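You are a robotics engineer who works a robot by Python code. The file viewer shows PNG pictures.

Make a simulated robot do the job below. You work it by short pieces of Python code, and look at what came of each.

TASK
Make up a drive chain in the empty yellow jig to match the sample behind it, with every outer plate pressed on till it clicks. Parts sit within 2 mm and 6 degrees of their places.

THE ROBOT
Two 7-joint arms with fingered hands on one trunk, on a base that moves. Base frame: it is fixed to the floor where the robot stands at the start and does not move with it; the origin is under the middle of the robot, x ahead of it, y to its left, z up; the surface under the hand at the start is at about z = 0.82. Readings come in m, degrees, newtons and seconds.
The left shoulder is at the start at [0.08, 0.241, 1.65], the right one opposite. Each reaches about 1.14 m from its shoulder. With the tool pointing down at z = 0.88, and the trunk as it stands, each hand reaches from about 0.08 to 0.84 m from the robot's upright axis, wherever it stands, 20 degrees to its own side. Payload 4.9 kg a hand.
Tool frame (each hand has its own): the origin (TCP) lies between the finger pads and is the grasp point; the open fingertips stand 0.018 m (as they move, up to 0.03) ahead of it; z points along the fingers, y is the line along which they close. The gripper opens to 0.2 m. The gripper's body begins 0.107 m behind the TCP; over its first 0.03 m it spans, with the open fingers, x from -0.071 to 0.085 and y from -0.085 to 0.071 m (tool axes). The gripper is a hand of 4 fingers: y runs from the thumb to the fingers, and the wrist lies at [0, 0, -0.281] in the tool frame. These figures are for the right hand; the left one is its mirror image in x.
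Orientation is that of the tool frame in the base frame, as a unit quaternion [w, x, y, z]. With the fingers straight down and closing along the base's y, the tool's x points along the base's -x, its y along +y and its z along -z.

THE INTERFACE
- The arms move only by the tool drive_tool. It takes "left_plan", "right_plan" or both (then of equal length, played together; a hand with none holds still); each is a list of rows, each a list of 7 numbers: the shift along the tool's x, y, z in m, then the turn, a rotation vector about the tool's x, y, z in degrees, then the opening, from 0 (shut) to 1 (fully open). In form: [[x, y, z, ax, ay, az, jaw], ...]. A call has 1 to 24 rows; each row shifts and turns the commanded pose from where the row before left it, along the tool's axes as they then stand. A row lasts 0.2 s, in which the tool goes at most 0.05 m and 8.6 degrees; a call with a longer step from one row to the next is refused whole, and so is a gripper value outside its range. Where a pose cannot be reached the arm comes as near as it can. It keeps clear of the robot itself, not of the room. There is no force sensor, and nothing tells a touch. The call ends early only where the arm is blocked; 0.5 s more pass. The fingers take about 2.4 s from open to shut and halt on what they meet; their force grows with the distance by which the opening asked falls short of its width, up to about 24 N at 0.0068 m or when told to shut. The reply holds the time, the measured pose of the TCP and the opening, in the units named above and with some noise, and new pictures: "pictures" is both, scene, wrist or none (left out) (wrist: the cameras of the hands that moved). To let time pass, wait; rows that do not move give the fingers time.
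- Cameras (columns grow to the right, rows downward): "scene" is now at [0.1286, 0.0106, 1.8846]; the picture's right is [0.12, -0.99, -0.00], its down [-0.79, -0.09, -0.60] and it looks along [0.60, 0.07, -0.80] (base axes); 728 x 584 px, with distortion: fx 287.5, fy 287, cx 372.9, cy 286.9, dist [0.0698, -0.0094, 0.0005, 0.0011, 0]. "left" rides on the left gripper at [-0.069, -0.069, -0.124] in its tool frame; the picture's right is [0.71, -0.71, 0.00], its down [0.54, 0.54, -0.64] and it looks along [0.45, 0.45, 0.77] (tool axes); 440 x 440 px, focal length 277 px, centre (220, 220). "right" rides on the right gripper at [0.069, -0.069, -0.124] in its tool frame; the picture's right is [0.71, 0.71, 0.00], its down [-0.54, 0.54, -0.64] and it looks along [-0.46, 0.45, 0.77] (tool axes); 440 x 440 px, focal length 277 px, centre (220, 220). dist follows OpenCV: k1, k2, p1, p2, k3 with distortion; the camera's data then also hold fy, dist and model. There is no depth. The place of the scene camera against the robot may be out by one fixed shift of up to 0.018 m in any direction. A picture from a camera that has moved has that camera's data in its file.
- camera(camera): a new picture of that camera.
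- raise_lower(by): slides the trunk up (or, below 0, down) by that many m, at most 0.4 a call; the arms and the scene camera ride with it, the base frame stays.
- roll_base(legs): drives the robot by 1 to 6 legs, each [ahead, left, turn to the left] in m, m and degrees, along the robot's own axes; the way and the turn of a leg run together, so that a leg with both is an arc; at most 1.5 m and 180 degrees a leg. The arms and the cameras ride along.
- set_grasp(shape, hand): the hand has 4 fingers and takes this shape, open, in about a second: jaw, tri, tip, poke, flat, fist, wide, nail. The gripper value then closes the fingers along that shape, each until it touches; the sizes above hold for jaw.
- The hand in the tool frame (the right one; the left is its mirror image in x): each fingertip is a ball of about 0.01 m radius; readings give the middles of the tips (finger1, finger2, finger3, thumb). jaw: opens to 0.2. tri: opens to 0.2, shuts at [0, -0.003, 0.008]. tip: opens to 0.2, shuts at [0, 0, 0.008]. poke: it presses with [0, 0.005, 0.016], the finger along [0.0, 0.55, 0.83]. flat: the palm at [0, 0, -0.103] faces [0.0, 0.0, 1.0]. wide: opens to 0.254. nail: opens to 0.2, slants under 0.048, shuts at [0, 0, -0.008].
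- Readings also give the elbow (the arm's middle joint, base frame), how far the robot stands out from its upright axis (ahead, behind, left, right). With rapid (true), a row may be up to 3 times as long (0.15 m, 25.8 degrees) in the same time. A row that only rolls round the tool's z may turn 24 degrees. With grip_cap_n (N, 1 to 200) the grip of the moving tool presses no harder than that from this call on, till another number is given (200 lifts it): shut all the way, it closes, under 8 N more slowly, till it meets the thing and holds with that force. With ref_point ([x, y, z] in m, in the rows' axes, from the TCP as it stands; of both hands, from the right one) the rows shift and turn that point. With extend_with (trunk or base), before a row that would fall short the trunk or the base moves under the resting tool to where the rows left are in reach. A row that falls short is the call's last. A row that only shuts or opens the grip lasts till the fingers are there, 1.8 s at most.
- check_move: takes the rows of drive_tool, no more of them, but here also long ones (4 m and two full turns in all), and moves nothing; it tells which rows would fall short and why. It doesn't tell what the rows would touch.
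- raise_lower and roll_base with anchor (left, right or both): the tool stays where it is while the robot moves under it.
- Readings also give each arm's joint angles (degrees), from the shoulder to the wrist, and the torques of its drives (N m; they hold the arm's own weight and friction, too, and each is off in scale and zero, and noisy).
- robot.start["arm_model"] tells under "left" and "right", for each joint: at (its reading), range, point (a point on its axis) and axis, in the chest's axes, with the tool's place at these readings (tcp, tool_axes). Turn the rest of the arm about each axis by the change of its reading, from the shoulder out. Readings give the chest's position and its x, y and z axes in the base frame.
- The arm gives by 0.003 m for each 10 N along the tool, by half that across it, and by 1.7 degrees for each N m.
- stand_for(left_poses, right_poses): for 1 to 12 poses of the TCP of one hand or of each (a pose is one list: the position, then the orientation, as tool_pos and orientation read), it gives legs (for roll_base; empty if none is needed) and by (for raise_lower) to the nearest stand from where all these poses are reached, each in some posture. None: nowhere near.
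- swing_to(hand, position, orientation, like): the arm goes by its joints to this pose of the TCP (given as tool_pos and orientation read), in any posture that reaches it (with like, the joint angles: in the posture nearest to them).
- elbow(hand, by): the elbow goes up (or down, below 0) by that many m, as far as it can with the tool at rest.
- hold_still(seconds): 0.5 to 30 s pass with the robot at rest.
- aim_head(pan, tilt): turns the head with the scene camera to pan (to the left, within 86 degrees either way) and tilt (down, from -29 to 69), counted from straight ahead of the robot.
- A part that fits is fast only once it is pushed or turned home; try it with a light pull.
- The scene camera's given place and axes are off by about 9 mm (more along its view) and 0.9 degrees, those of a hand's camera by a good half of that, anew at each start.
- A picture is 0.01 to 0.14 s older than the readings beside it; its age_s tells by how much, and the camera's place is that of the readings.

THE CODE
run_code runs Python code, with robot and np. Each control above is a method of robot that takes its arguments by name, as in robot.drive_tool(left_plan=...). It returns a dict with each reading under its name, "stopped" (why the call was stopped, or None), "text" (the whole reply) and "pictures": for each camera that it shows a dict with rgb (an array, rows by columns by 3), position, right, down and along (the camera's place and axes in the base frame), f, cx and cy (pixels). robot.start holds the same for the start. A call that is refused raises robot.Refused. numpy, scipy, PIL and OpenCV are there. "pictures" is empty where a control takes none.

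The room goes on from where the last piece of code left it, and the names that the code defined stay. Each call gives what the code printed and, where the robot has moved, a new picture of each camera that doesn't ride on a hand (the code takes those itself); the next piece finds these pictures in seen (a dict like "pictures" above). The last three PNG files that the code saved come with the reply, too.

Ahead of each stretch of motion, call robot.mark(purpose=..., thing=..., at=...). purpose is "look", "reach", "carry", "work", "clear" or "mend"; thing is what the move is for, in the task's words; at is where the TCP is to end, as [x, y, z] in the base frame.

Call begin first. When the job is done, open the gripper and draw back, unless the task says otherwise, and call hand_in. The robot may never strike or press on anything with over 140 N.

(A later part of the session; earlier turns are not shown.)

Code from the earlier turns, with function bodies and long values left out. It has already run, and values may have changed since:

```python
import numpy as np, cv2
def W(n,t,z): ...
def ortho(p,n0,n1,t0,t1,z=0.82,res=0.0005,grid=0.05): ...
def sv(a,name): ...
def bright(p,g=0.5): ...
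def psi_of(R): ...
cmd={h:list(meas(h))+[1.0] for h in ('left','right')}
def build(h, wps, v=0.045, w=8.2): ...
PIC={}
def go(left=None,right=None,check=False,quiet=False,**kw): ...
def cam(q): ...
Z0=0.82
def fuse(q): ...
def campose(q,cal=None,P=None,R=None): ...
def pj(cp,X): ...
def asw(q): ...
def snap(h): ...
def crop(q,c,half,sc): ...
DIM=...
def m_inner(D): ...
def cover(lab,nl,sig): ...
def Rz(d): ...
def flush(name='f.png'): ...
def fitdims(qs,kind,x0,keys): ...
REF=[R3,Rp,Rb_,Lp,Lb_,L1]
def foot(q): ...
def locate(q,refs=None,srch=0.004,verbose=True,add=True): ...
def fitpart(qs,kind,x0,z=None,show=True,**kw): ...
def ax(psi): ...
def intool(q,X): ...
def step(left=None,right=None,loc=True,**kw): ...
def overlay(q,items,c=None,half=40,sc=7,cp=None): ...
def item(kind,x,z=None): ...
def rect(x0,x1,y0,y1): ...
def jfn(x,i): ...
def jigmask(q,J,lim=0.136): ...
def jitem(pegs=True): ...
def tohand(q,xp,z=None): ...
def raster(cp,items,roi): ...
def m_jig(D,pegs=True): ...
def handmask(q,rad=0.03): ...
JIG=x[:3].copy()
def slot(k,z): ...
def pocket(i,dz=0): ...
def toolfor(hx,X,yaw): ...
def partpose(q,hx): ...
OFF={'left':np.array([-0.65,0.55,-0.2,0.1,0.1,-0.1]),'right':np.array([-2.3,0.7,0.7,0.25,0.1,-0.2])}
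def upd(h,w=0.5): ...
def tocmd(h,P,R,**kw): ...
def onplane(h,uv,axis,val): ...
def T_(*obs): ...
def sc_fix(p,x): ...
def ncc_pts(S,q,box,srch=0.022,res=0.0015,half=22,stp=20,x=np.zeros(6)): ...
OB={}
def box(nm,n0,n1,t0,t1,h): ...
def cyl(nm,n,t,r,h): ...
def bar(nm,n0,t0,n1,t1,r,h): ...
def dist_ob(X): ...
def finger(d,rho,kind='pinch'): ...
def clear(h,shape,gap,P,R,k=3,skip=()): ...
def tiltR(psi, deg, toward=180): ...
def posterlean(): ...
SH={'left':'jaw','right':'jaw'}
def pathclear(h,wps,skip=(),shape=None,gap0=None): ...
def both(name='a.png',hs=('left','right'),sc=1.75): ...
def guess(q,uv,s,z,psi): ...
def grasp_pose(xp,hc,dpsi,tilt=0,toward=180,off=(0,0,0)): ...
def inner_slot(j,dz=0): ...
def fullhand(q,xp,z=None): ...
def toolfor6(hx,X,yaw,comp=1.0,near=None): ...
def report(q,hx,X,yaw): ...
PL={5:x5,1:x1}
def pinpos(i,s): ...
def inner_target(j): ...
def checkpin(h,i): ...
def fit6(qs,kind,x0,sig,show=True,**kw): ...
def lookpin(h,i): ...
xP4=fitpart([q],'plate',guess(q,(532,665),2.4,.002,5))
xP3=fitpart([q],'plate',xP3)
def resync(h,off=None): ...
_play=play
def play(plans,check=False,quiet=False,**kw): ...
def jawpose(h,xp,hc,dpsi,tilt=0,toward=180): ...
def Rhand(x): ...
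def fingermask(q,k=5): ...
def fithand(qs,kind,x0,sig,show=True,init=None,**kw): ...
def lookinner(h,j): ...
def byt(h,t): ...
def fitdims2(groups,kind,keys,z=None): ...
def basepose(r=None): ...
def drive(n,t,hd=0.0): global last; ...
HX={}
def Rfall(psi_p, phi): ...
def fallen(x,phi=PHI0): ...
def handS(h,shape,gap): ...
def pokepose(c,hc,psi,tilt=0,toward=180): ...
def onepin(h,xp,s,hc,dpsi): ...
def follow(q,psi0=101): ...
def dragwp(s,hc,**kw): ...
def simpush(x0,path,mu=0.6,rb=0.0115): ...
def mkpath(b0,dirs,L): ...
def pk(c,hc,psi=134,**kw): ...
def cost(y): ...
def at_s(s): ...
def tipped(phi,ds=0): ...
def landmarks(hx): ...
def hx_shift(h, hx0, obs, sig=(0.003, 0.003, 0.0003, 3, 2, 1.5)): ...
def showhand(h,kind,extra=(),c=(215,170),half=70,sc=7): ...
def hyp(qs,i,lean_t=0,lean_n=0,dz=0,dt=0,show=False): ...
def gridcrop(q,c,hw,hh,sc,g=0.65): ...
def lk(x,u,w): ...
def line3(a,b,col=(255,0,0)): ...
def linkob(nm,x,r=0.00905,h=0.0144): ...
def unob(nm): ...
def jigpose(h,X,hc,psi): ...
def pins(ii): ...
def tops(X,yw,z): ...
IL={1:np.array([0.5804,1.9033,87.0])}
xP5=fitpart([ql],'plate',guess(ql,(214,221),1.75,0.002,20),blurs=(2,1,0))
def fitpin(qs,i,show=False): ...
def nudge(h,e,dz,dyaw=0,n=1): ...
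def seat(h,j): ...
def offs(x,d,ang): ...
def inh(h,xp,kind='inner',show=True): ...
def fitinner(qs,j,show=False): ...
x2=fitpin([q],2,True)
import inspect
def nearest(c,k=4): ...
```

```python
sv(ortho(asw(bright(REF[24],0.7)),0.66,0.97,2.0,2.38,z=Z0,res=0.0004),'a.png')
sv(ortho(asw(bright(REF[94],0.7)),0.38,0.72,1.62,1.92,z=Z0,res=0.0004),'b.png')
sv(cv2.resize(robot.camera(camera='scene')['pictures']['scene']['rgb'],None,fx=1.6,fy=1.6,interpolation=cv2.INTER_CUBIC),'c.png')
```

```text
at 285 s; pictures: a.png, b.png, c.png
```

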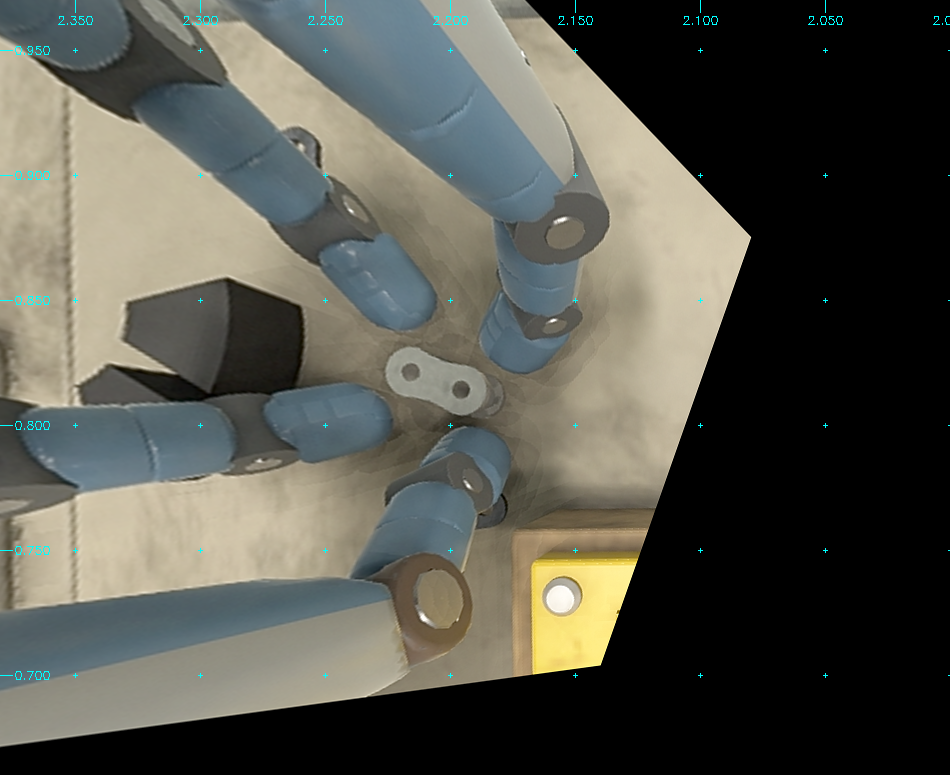

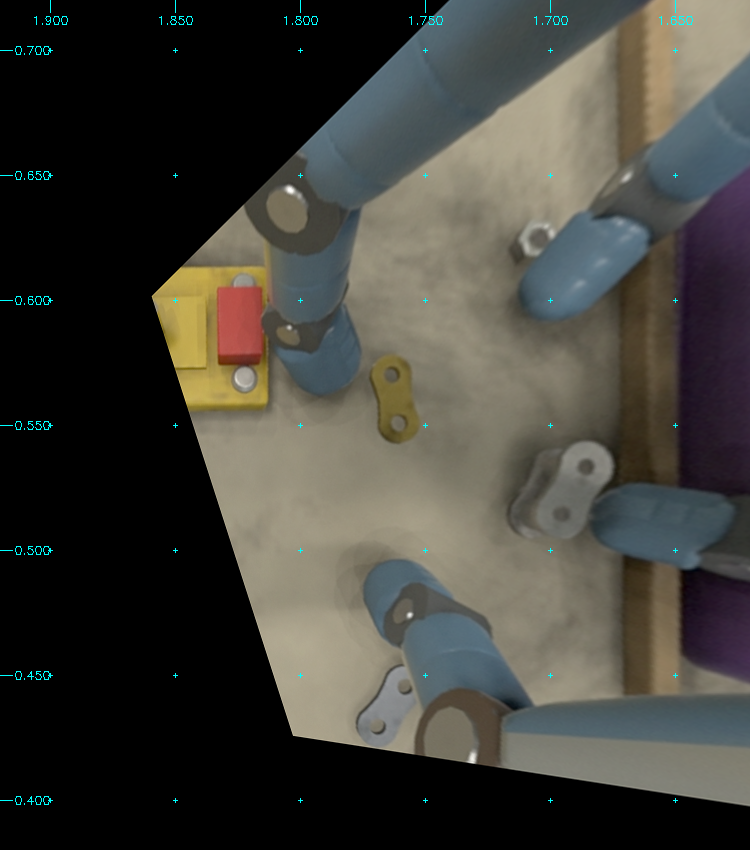

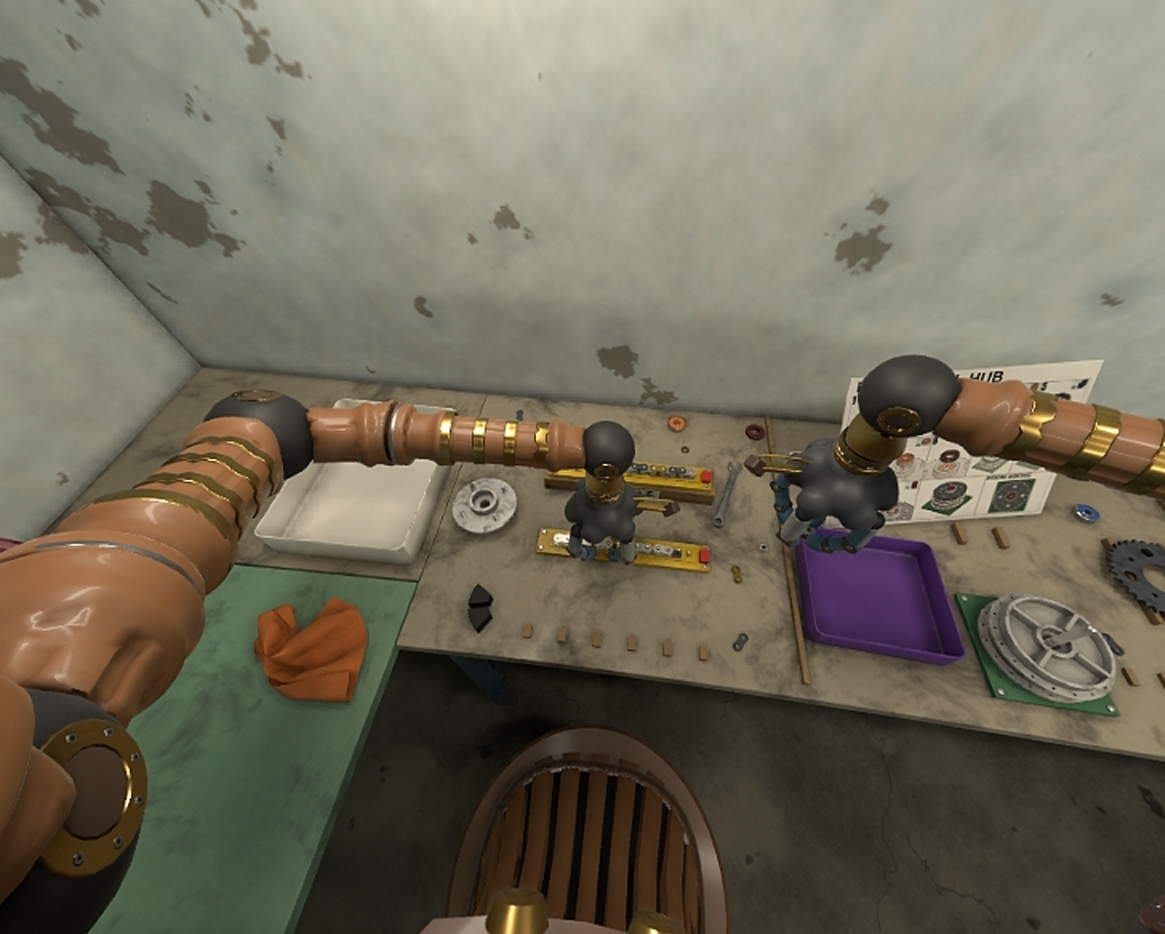

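```python
PL[2]=np.array(x2); print(PL[2])
X,yaw=inner_target(3); print(X,yaw,(X-inner_slot(3))*1e3)
hx=HX['right'].copy(); hx[:3]=[-0.0002,0.0003,0.022]; hx[4:]=[0.6,0]; HX['right']=hx
P,R=toolfor6(hx,X,yaw,comp=0.0,near=cmd['right'][1]); print(P,psi_of(R))
pl=cmd['left'][0]
L=[dict(p=pl+[0,0,0.045],v=0.025),dict(p=[0.56,2.12,0.96]),dict(p=[0.54,2.27,1.0])]
Rw=[dict(n=3),tocmd('right',P+[0,-0.09,0.10],R),tocmd('right',P+[0,0,0.05],R),tocmd('right',P+[0,0,0.0255],R,v=0.02),dict(n=1)]
a=build('left',L); b=build('right',Rw)
for i in range(max(len(a),len(b))): print(i,a[min(i,len(a)-1)][0],b[min(i,len(b)-1)][0], round(np.linalg.norm(a[min(i,len(a)-1)][0]-b[min(i,len(b)-1)][0]),3))
pathclear('left',L[1:]); pathclear('right',Rw,gap0=0.022)
go(L,Rw,check=True)
```

```text
[ 0.58    1.9605 89.5566]
pin distance 18.58
[0.5798 1.9793 0.8306] 91.6417850638059 [ 0.1381 -0.0787  0.    ]
[0.5798 1.9797 0.8526] 46.48622974456171
0 [0.5769 2.0139 0.8789] [0.5628 1.7153 1.02  ] 0.331
1 [0.5769 2.0139 0.9014] [0.5628 1.7153 1.02  ] 0.322
2 [0.5713 2.0492 0.9209] [0.5628 1.7153 1.02  ] 0.348
3 [0.5656 2.0846 0.9405] [0.567  1.7502 1.0062] 0.341
4 [0.56 2.12 0.96] [0.5712 1.785  0.9923] 0.337
5 [0.555  2.1575 0.97  ] [0.5754 1.8198 0.9785] 0.338
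6 [0.55  2.195 0.98 ] [0.5796 1.8546 0.9647] 0.342
7 [0.545  2.2325 0.99  ] [0.5837 1.8895 0.9509] 0.347
8 [0.54 2.27 1.  ] [0.5837 1.9195 0.9342] 0.359
9 [0.54 2.27 1.  ] [0.5837 1.9495 0.9175] 0.334
10 [0.54 2.27 1.  ] [0.5837 1.9795 0.9009] 0.31
11 [0.54 2.27 1.  ] [0.5837 1.9795 0.8886] 0.314
12 [0.54 2.27 1.  ] [0.5837 1.9795 0.8764] 0.319
13 [0.54 2.27 1.  ] [0.5837 1.9795 0.8764] 0.319
left path clearance (10.0, 'chain', 'row', 0, 'of', 8) low 43.3
right path clearance (6.1, 'chain', 'row', 12, 'of', 14) low 40.1
every row is in reach
left fingertips at the last pose, as now bent (base frame): [[1.862, 1.383, 0.991], [1.888, 1.415, 0.99], [1.856, 1.441, 0.991], [1.83, 1.409, 0.991]]
right fingertips at the last pose, as now bent (base frame): [[1.726, 1.16, 0.869], [1.708, 1.136, 0.869], [1.684, 1.154, 0.869], [1.702, 1.178, 0.869]]
at 285 s; pictures: scene
```

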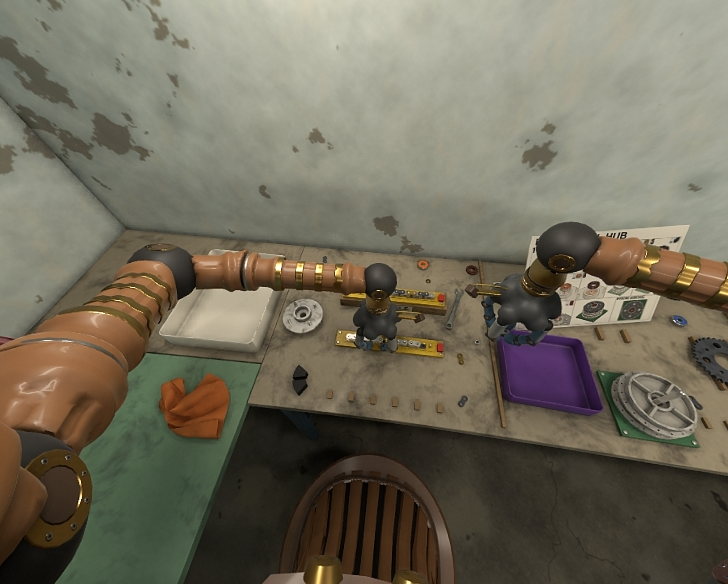

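```python
robot.mark(purpose='carry',thing='inner link',at=list(W(*P)))
step(L,Rw)
h='right'
HX[h]=fithand([PIC[h]],'inner',HX[h],np.array([.0007,.0007,.0004,2,1,1]),band=2,show=False)
e=report(PIC[h],HX[h],X,yaw)
showhand(h,'inner',extra=pins([2,3]))
```

```text
t 289.5 chest z 1.4198
left p [0.5416 2.271  0.9986] err mm [ 1.6  1.  -1.4] psi 135.2 rot err [0.11 0.62 0.46] gap 0.0374 q [69.8, 80.8, -106.4, 131.8, 72.2, -84.1, 109.2]
    tips [[-0.0296, 0.0, 0.0085], [0.0006, 0.029, 0.008], [0.0291, -0.0004, 0.008], [0.0, -0.0289, 0.0079]]
right p [0.5836 1.9765 0.8754] err mm [-0.2 -3.  -1. ] psi 46.6 rot err [-0.32 -0.06 -0.2 ] gap 0.0237 q [29.9, 66.9, -107.6, 109.5, 62.0, -82.4, 128.8]
    tips [[0.0207, 0.0, 0.008], [0.0007, 0.0224, 0.0082], [-0.0194, -0.0005, 0.0084], [0.0006, -0.0202, 0.0068]]
left located n 364 med 0.21 corr [-0.42 -0.06  1.39 -0.07 -0.14  0.13] P [0.5416 2.2713 1.0001] P-cmd [1.57 1.3  0.06] [-0.02  0.48  0.6 ]
right located n 105 med 0.34 corr [-0.15  1.12 -0.55 -0.03  0.    0.01] P [0.5829 1.9782 0.8756] P-cmd [-0.86 -1.24 -0.81] [-0.33 -0.09 -0.2 ]
in hand [-0.03  1.18 22.33] [45.8  0.7 -0.5] sd [0.07 0.05 0.39 0.32 0.69 0.41] rms 7.8
part-target mm [ 3.83 -1.91 22.61] yaw err 0.77 lean n,t [ 0.8 -0.5]
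at 289 s; pictures: scene, a.png
```

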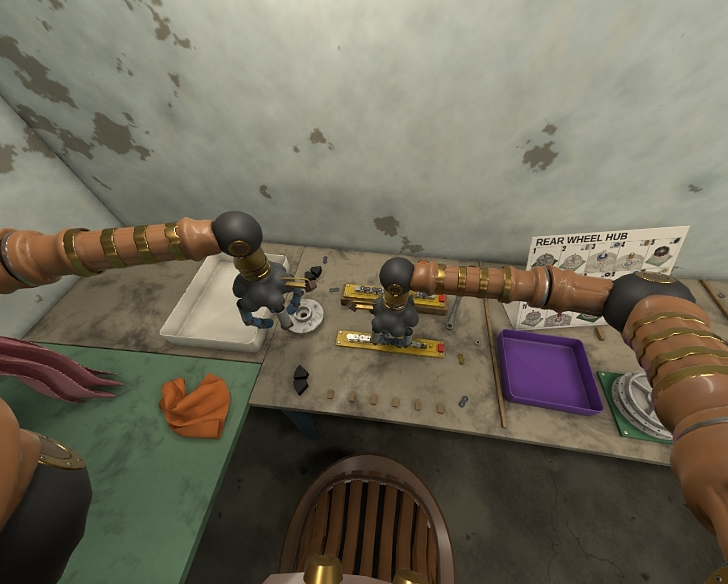

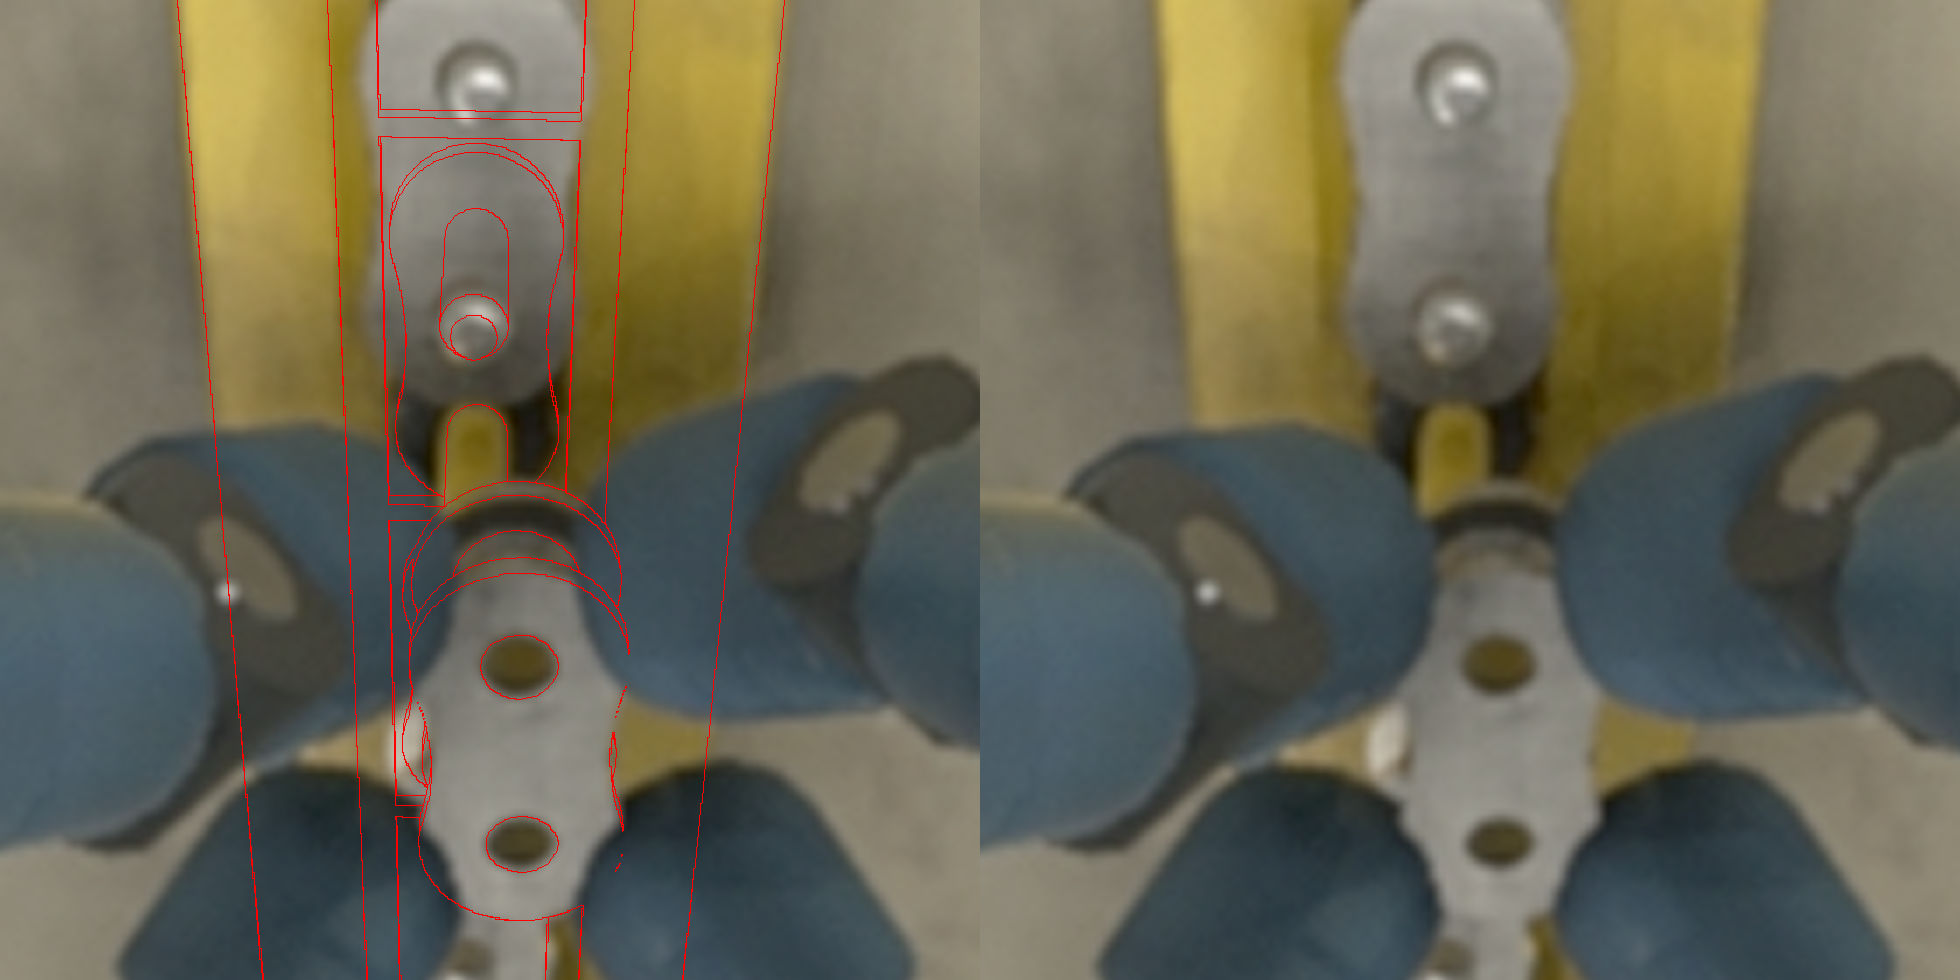

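```python
step(right=nudge(h,e,0.0,dyaw=1.0))
HX[h]=fithand([PIC[h]],'inner',HX[h],np.array([.0007,.0007,.0004,2,1,1]),band=2,show=False)
e=report(PIC[h],HX[h],X,yaw)
xi4=fitinner([PIC[h]],4); 
showhand(h,'inner',extra=pins([2,3]))
```

```text
t 290.2 chest z 1.4197
right p [0.5785 1.9781 0.8761] err mm [-1.4 -3.2 -0.3] psi 45.5 rot err [-0.48  0.12 -0.35] gap 0.0237 q [29.9, 66.5, -107.5, 109.9, 61.8, -82.9, 130.2]
    tips [[0.0207, 0.0, 0.008], [0.0007, 0.0224, 0.0082], [-0.0194, -0.0005, 0.0084], [0.0006, -0.0202, 0.0068]]
right located n 159 med 0.24 corr [ 0.66  0.54 -0.67  0.01 -0.04  0.03] P [0.5791 1.9794 0.8759] P-cmd [-0.84 -1.96 -0.5 ] [-0.44  0.03 -0.26]
in hand [-0.05  1.29 22.41] [45.7  0.3 -0.3] sd [0.06 0.04 0.37 0.28 0.59 0.37] rms 7.8
part-target mm [ 0.03 -0.87 22.84] yaw err -0.39 lean n,t [ 0.5 -0.2]
inner [ 0.579   2.0167 88.8919] sd [0.11 0.08 0.62] rms 11.5
4 [-0.38 -0.77]
at 290 s; pictures: scene, a.png
```

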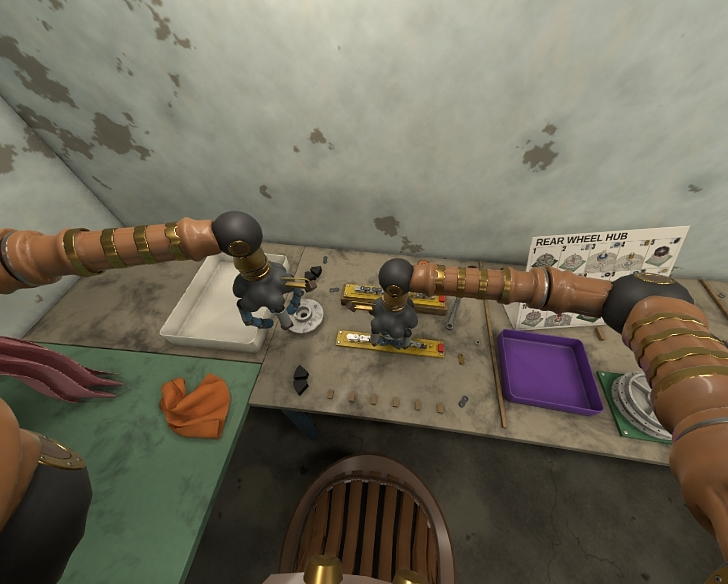

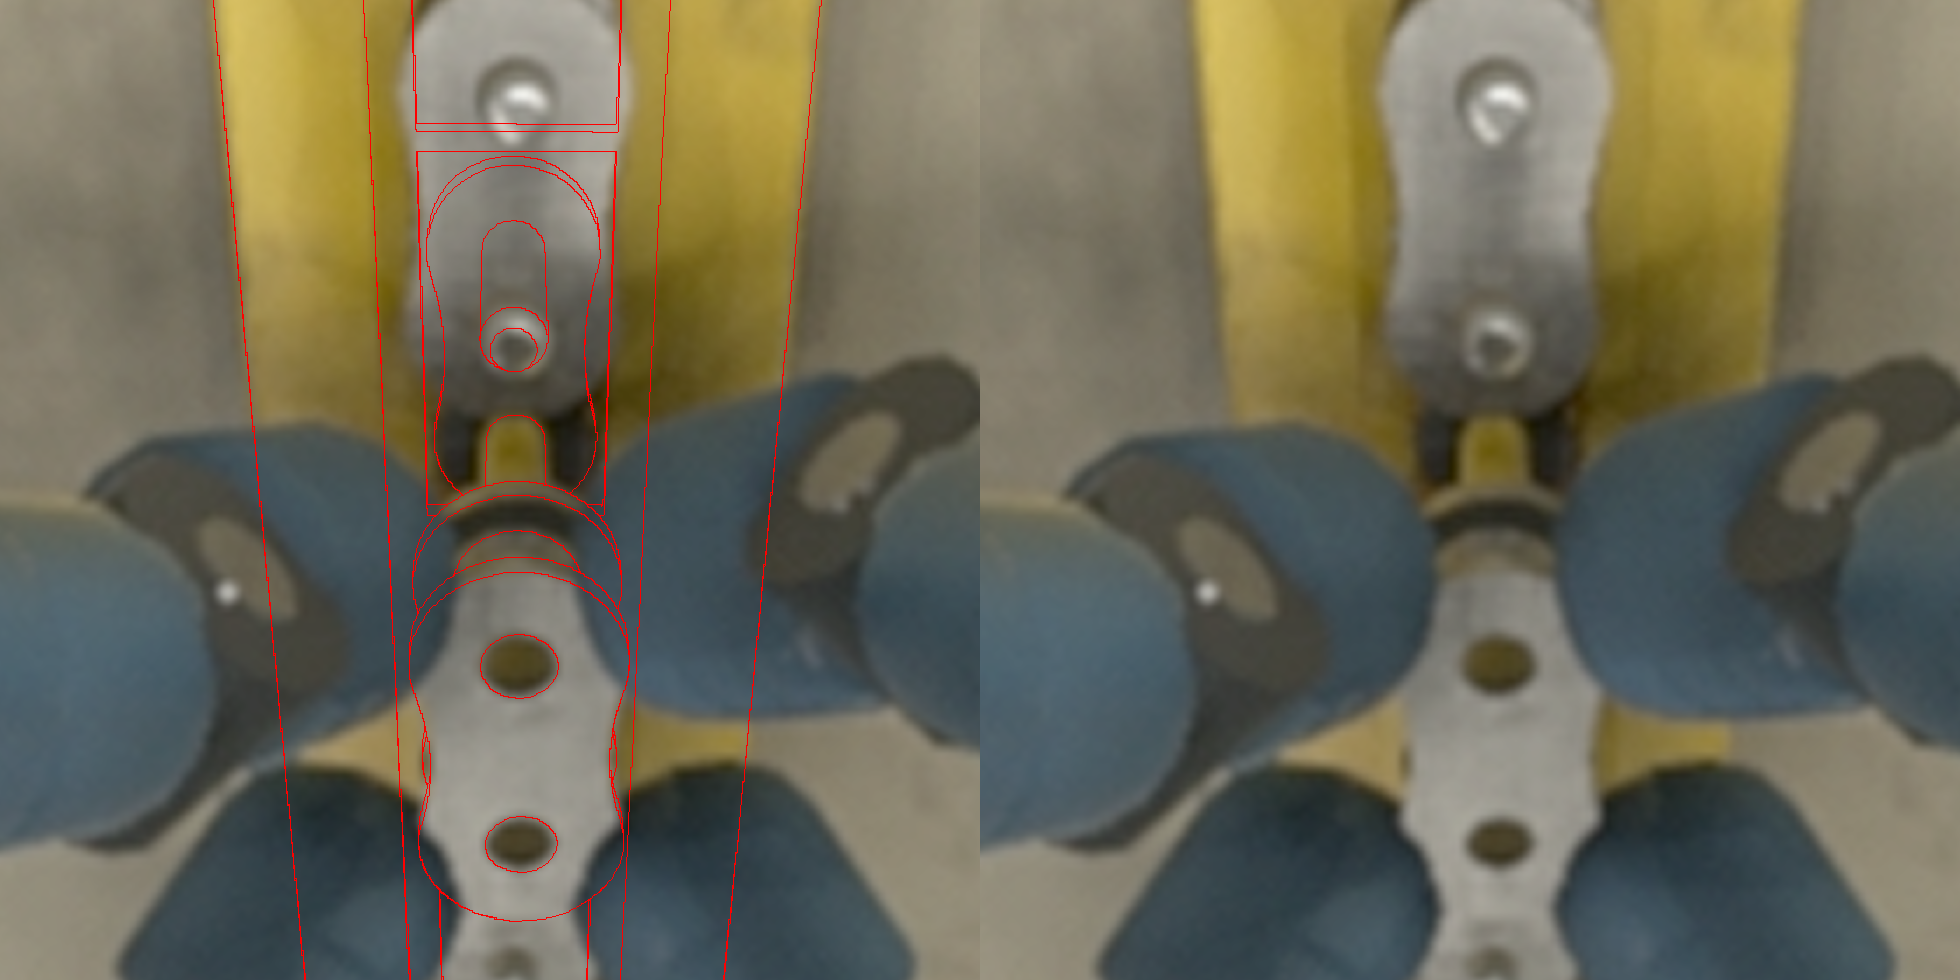

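```python
step(right=[dict(p=cmd[h][0]+[0,0.0007,-0.0015],n=1),dict(p=cmd[h][0]+[0,0.0007,-0.0105],n=3),dict(n=1)])
HX[h]=fithand([PIC[h]],'inner',HX[h],np.array([.0007,.0007,.0008,2,1.5,1.5]),band=2,show=False)
e=report(PIC[h],HX[h],X,yaw)
showhand(h,'inner',extra=pins([2,3]))
```

```text
t 291.3 chest z 1.4196
right p [0.5801 1.9776 0.8672] err mm [ 0.2 -4.4  1.3] psi 45.5 rot err [-0.48  0.12 -0.35] gap 0.0242 q [29.7, 65.8, -108.0, 109.0, 61.0, -82.4, 129.8]
    tips [[0.0196, 0.0001, 0.0055], [-0.0003, 0.0209, 0.0083], [-0.0215, -0.0003, 0.0079], [0.0006, -0.0202, 0.0068]]
right located n 170 med 0.18 corr [-0.14  1.3  -1.05  0.   -0.    0.06] P [0.5796 1.9798 0.866 ] P-cmd [-0.33 -2.28  0.11] [-0.48  0.09 -0.29]
in hand [-1.    1.54 21.12] [46.2  0.1 -9.3] sd [0.07 0.05 0.58 0.36 0.9  0.36] rms 7.2
part-target mm [ 0.03 -1.36 14.24] yaw err 0.07 lean n,t [ 0.6 -9.1]
at 292 s; pictures: scene, a.png
```

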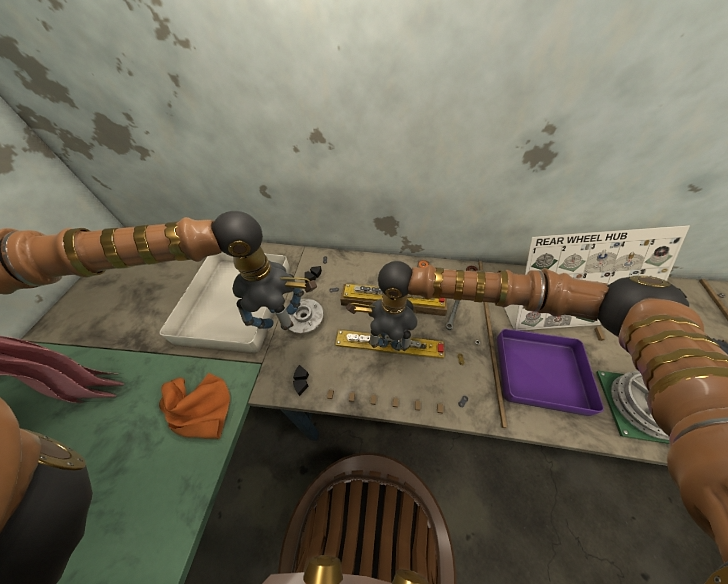

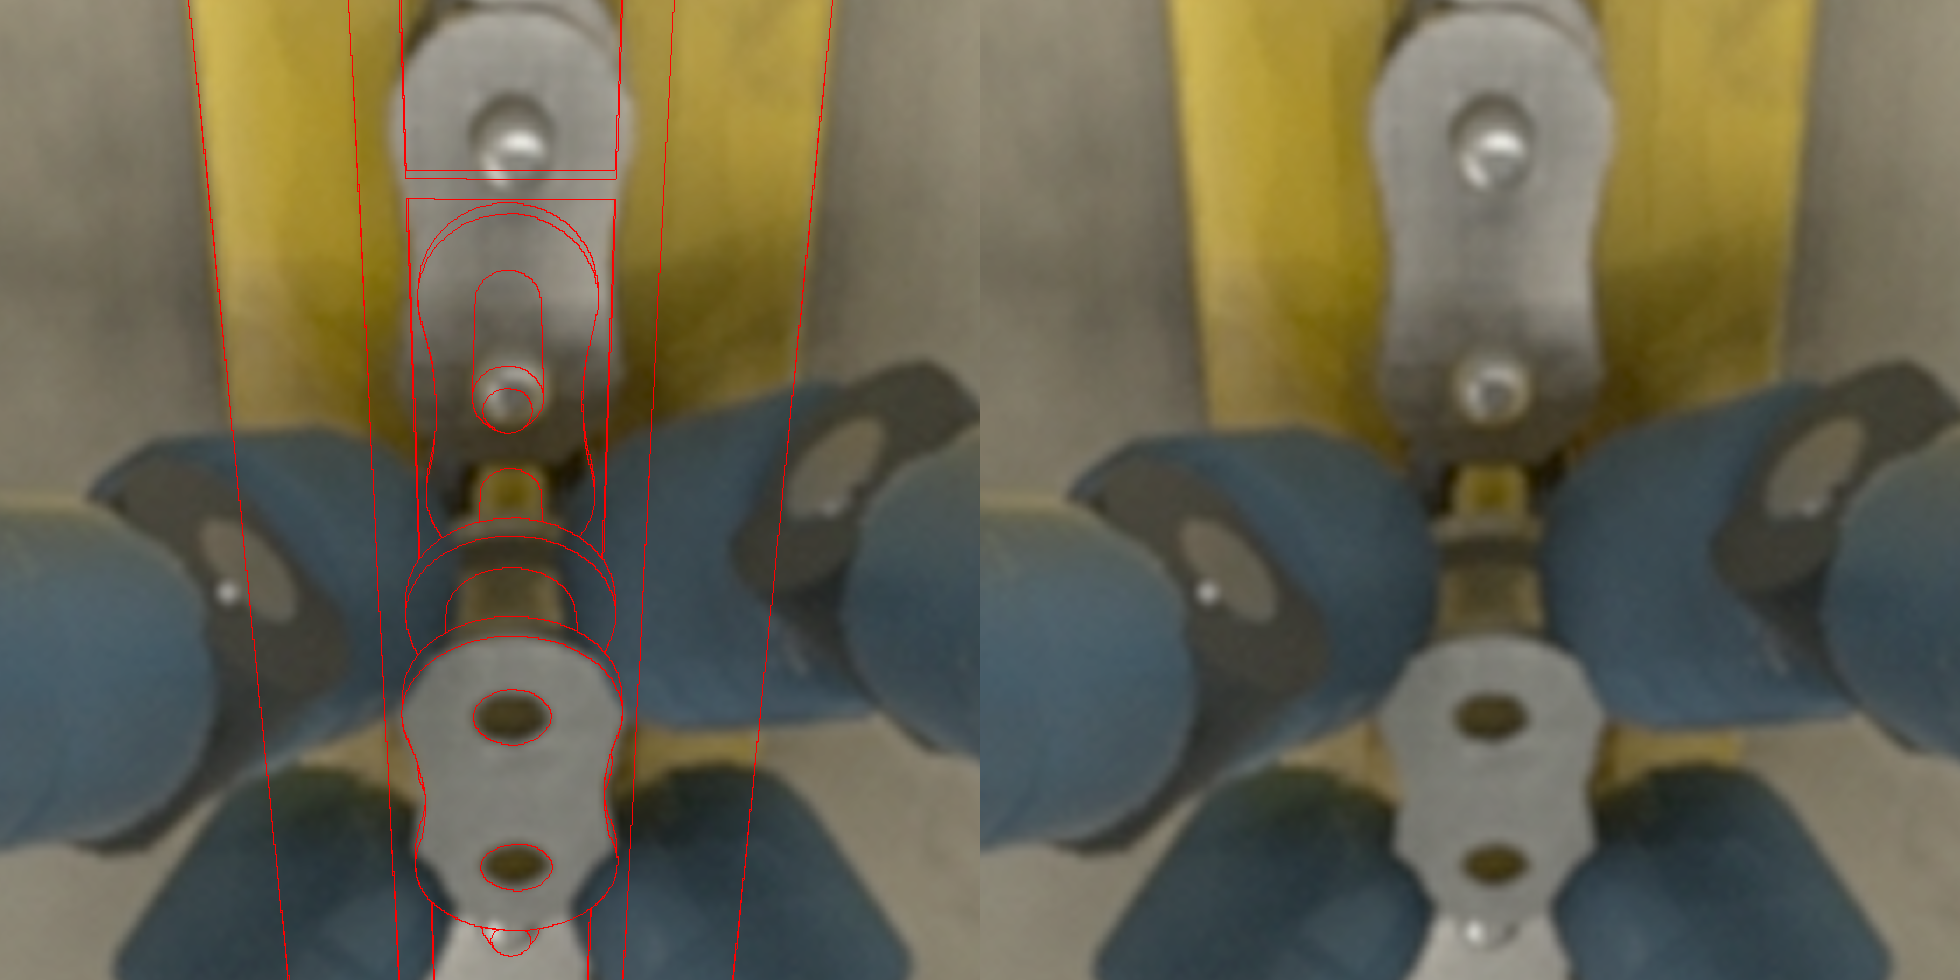

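```python
qs=[PIC[h]]+[locate(snap(h),add=False,verbose=False) for _ in range(2)]
for init in ([-0.001,0.0015,0.021,46,0,-9],[-0.002,0.002,0.019,46,0,-18],[-0.002,0.002,0.018,46,0,-24]):
    x=fithand(qs,'inner',init,np.array([.003,.003,.003,3,3,10]),band=2,show=False); e=report(qs[0],x,X,yaw)
    Xp,_=partpose(qs[0],x); Rr=qs[0]['R']@Rhand(x)
    for s in (-1,1): 
        c=Xp+Rr@[s*DIM['p']/2,0,0]; print('  hole',s,(c-X)*1e3)
print('pins',(pinpos(2,1)-X)[:2]*1e3,(pinpos(3,-1)-X)[:2]*1e3)
HX[h]=x
showhand(h,'inner',extra=pins([2,3]),c=(218,185),half=55,sc=9)
```

```text
in hand [ 0.1   0.49 19.39] [ 46.2  -0.4 -10.5] sd [0.04 0.03 0.52 0.2  0.71 0.24] rms 7.5
part-target mm [ 0.06  0.15 15.96] yaw err -0.00 lean n,t [  0.2 -10.3]
  hole -1 [ 0.3291 -9.2481 14.2379]
  hole 1 [-0.2081  9.5502 17.689 ]
in hand [ 0.21  0.27 19.14] [ 46.2  -0.1 -10.7] sd [0.04 0.03 0.53 0.2  0.72 0.25] rms 7.5
part-target mm [-0.02  0.39 16.22] yaw err -0.00 lean n,t [  0.5 -10.5]
  hole -1 [ 0.2502 -9.0054 14.4659]
  hole 1 [-0.2872  9.7838 17.9661]
in hand [-6.14  7.78 30.  ] [ 46.8  -3.6 -27.3] sd [0.1  0.09 1.31 0.5  0.7  0.52] rms 9.2
part-target mm [ 0.83 -9.43  5.38] yaw err 0.59 lean n,t [ -2.2 -26.3]
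  hole -1 [  1.1621 -17.9258   1.0051]
  hole 1 [ 0.5008 -0.9342  9.7471]
pins [ 0.2661 -9.2842] [-0.2661  9.2842]
at 292 s; pictures: a.png
```

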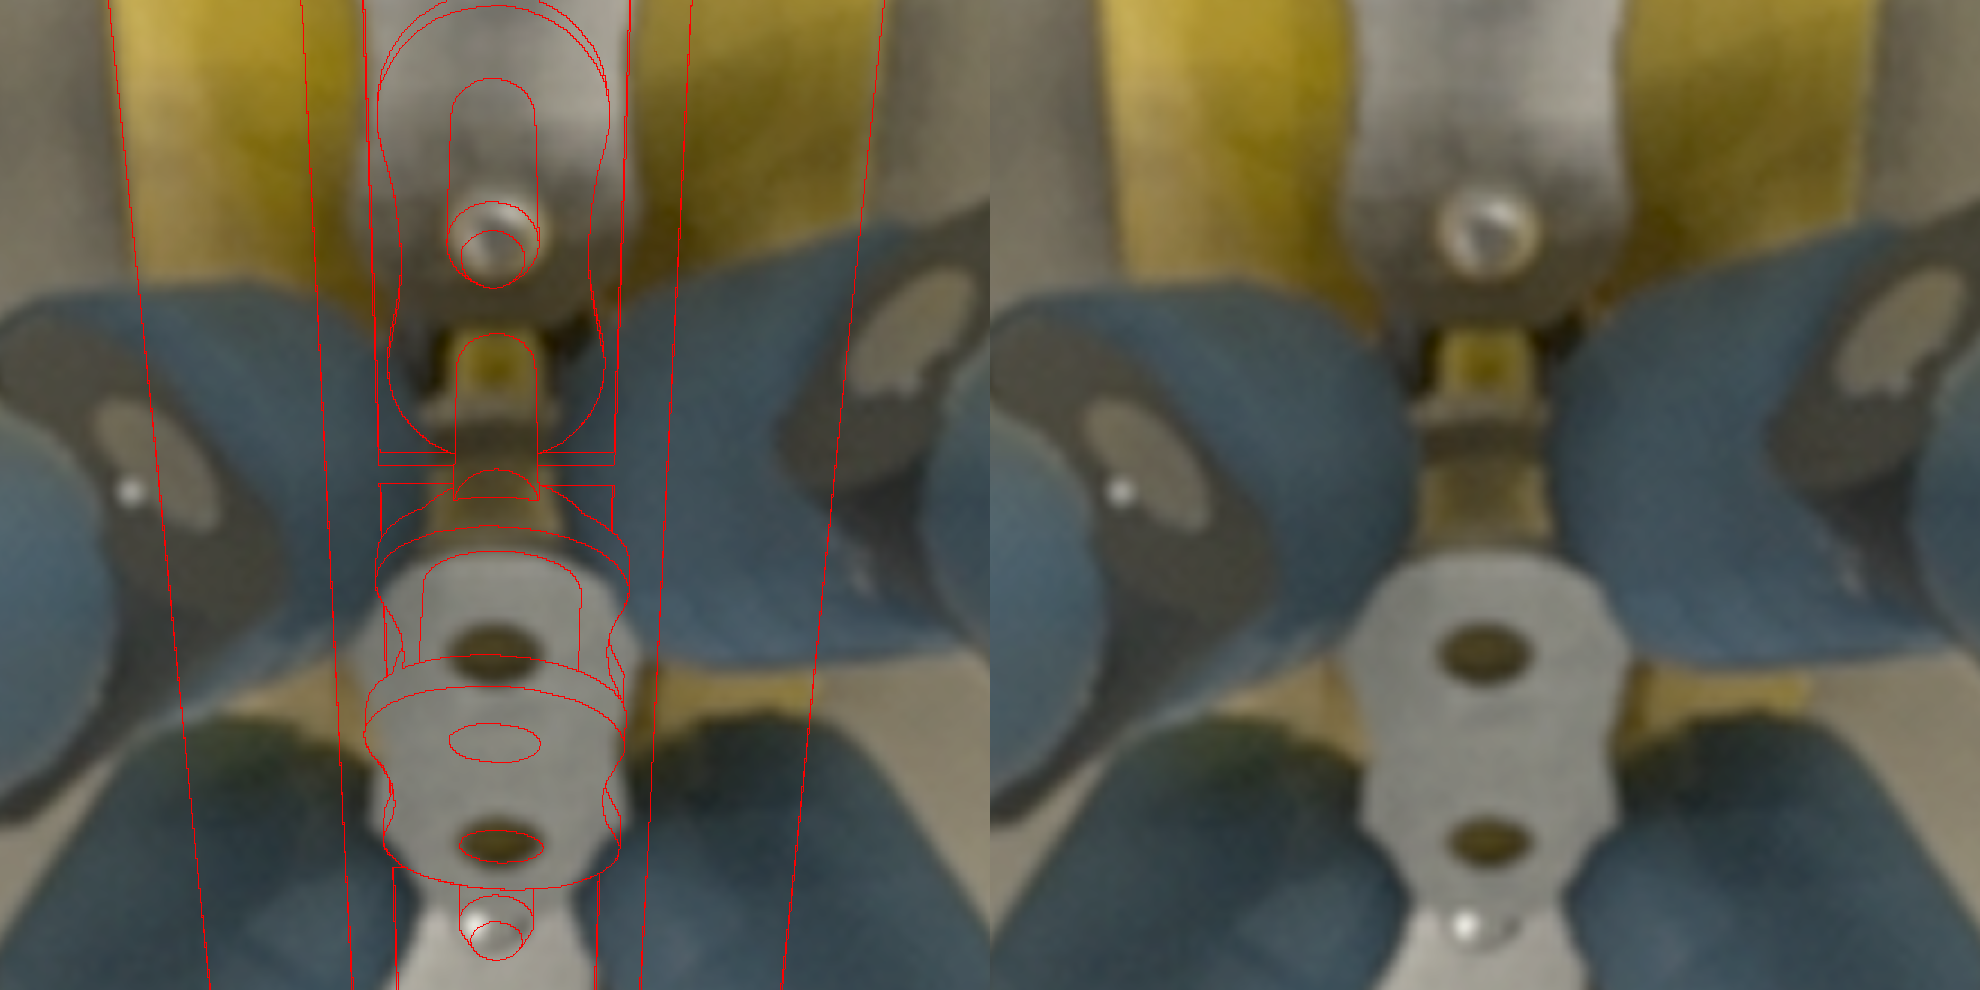

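```python
robot.mark(purpose='mend',thing='inner link',at=list(W(*PIC[h]['P'])))
step(right=[dict(g=0.16,n=3)])
q=PIC[h]
def look6(q,j,inits,sig=[.003,.003,.01,3,3,10]):
    X=inner_slot(j); best=None
    for dz,lean in inits:
        x=fit6([q],'inner',np.r_[X+[0,0,dz],JIG[2],0,lean],sig,blurs=(0.8,0),show=False); print('   ',((x[:3]-X)*1e3).round(2))
look6(q,3,[(0,0),(0.016,-10)])
qq=bright(q,0.7); sv(np.hstack([overlay(qq,[jitem()]+pins([2,3])+[(m_inner(DIM),inner_slot(3),Rz(JIG[2]))],c=(218,175),half=65,sc=7),crop(qq,(218,175),65,7)[0]]),'a.png')
```

```text
t 292.9 chest z 1.4197
right p [0.579  1.9797 0.8663] err mm [-0.9 -2.3  0.4] psi 45.6 rot err [-0.48  0.12 -0.24] gap 0.0312 q [29.7, 65.7, -108.1, 108.9, 61.0, -82.3, 129.8]
    tips [[0.0253, -0.0005, 0.0076], [0.0004, 0.025, 0.0087], [-0.0261, -0.0004, 0.0079], [0.0002, -0.0254, 0.0075]]
right located n 179 med 0.23 corr [ 0.24  0.6  -0.79  0.01 -0.    0.02] P [0.5792 1.9809 0.8653] P-cmd [-0.73 -1.2  -0.58] [-0.43  0.04 -0.24]
inner [0.5792 1.9814 0.8326] yaw, lean n,t [90.1  0.7  0.7] sd [0.25 0.32 0.29 0.42 0.93 0.71] rms 11.0
    [-0.52  2.05  2.01]
inner [0.5802 1.986  0.8597] yaw, lean n,t [87.2  6.1  9.7] sd [0.2  0.45 0.56 0.66 0.83 0.71] rms 12.9
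    [ 0.5   6.64 29.09]
at 293 s; pictures: scene, a.png
```

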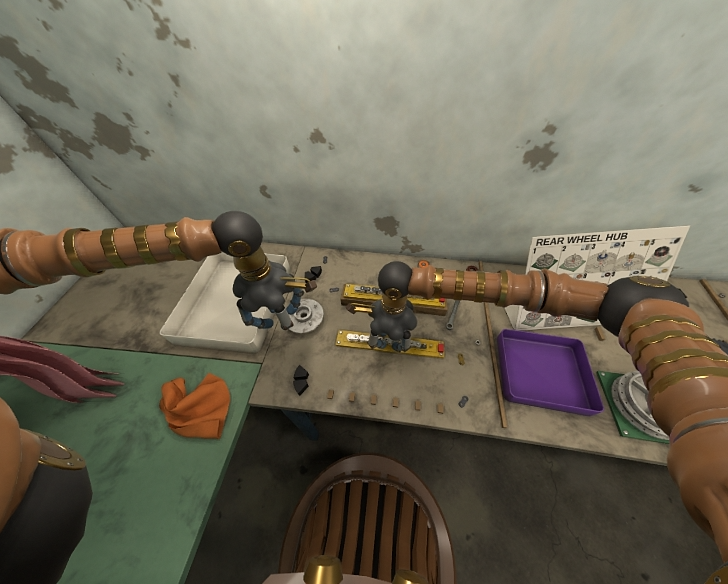

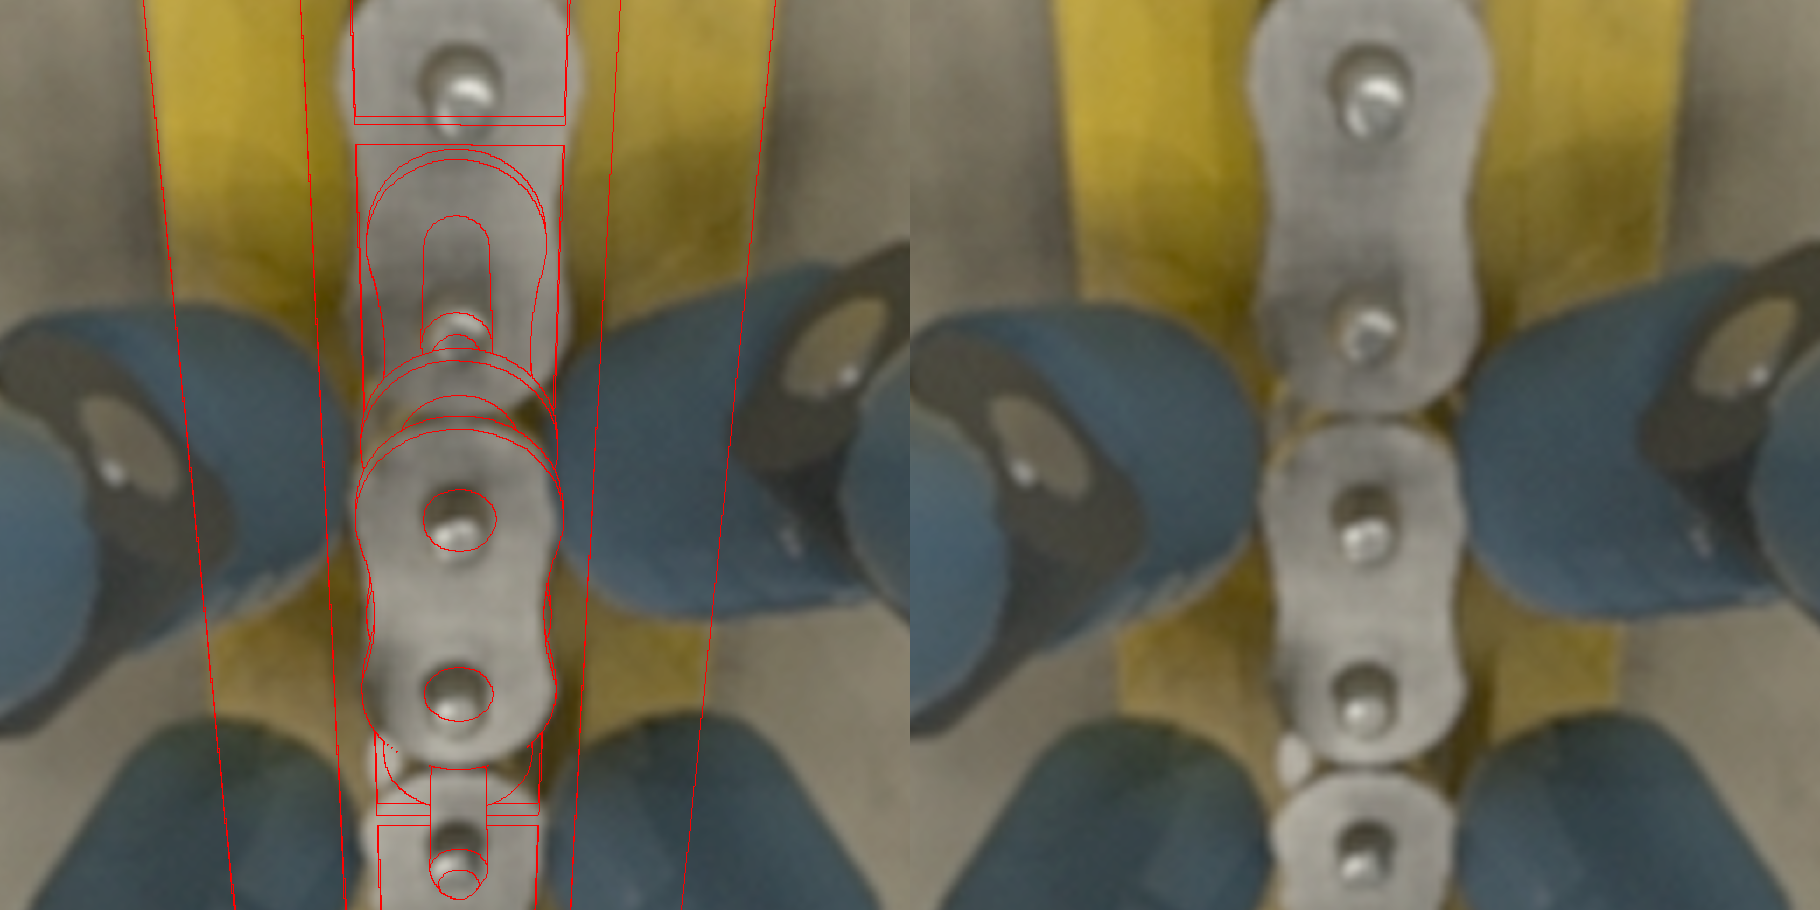

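```python
seat(h,3)
qs=[PIC[h]]+[locate(snap(h),add=False,verbose=False) for _ in range(2)]
for j in (2,3,4,5): fitinner(qs,j)
sv(cv2.resize(bright(PIC[h],0.8)['rgb'],None,fx=2.2,fy=2.2,interpolation=cv2.INTER_CUBIC),'b.png')
```

```text
inner [0.5794 1.9799 0.8308] yaw, lean n,t [90.4  0.2  1.5] sd [0.2  0.21 0.22 0.4  0.7  0.49] rms 11.0
[-0.3284  0.533   0.1311]
inner [ 0.5798  1.9417 89.6332] sd [0.06 0.06 0.28] rms 11.3
2 [-0.21  0.47]
inner [ 0.5794  1.9802 90.3824] sd [0.05 0.06 0.26] rms 11.7
3 [-0.25  0.77]
inner [ 0.5794  2.0179 91.0892] sd [0.04 0.05 0.24] rms 12.7
4 [0.03 0.38]
inner [ 0.5787  2.0552 91.7624] sd [0.01 0.01 0.06] rms 10.2
5 [-0.26 -0.41]
at 293 s; pictures: a.png, b.png
```

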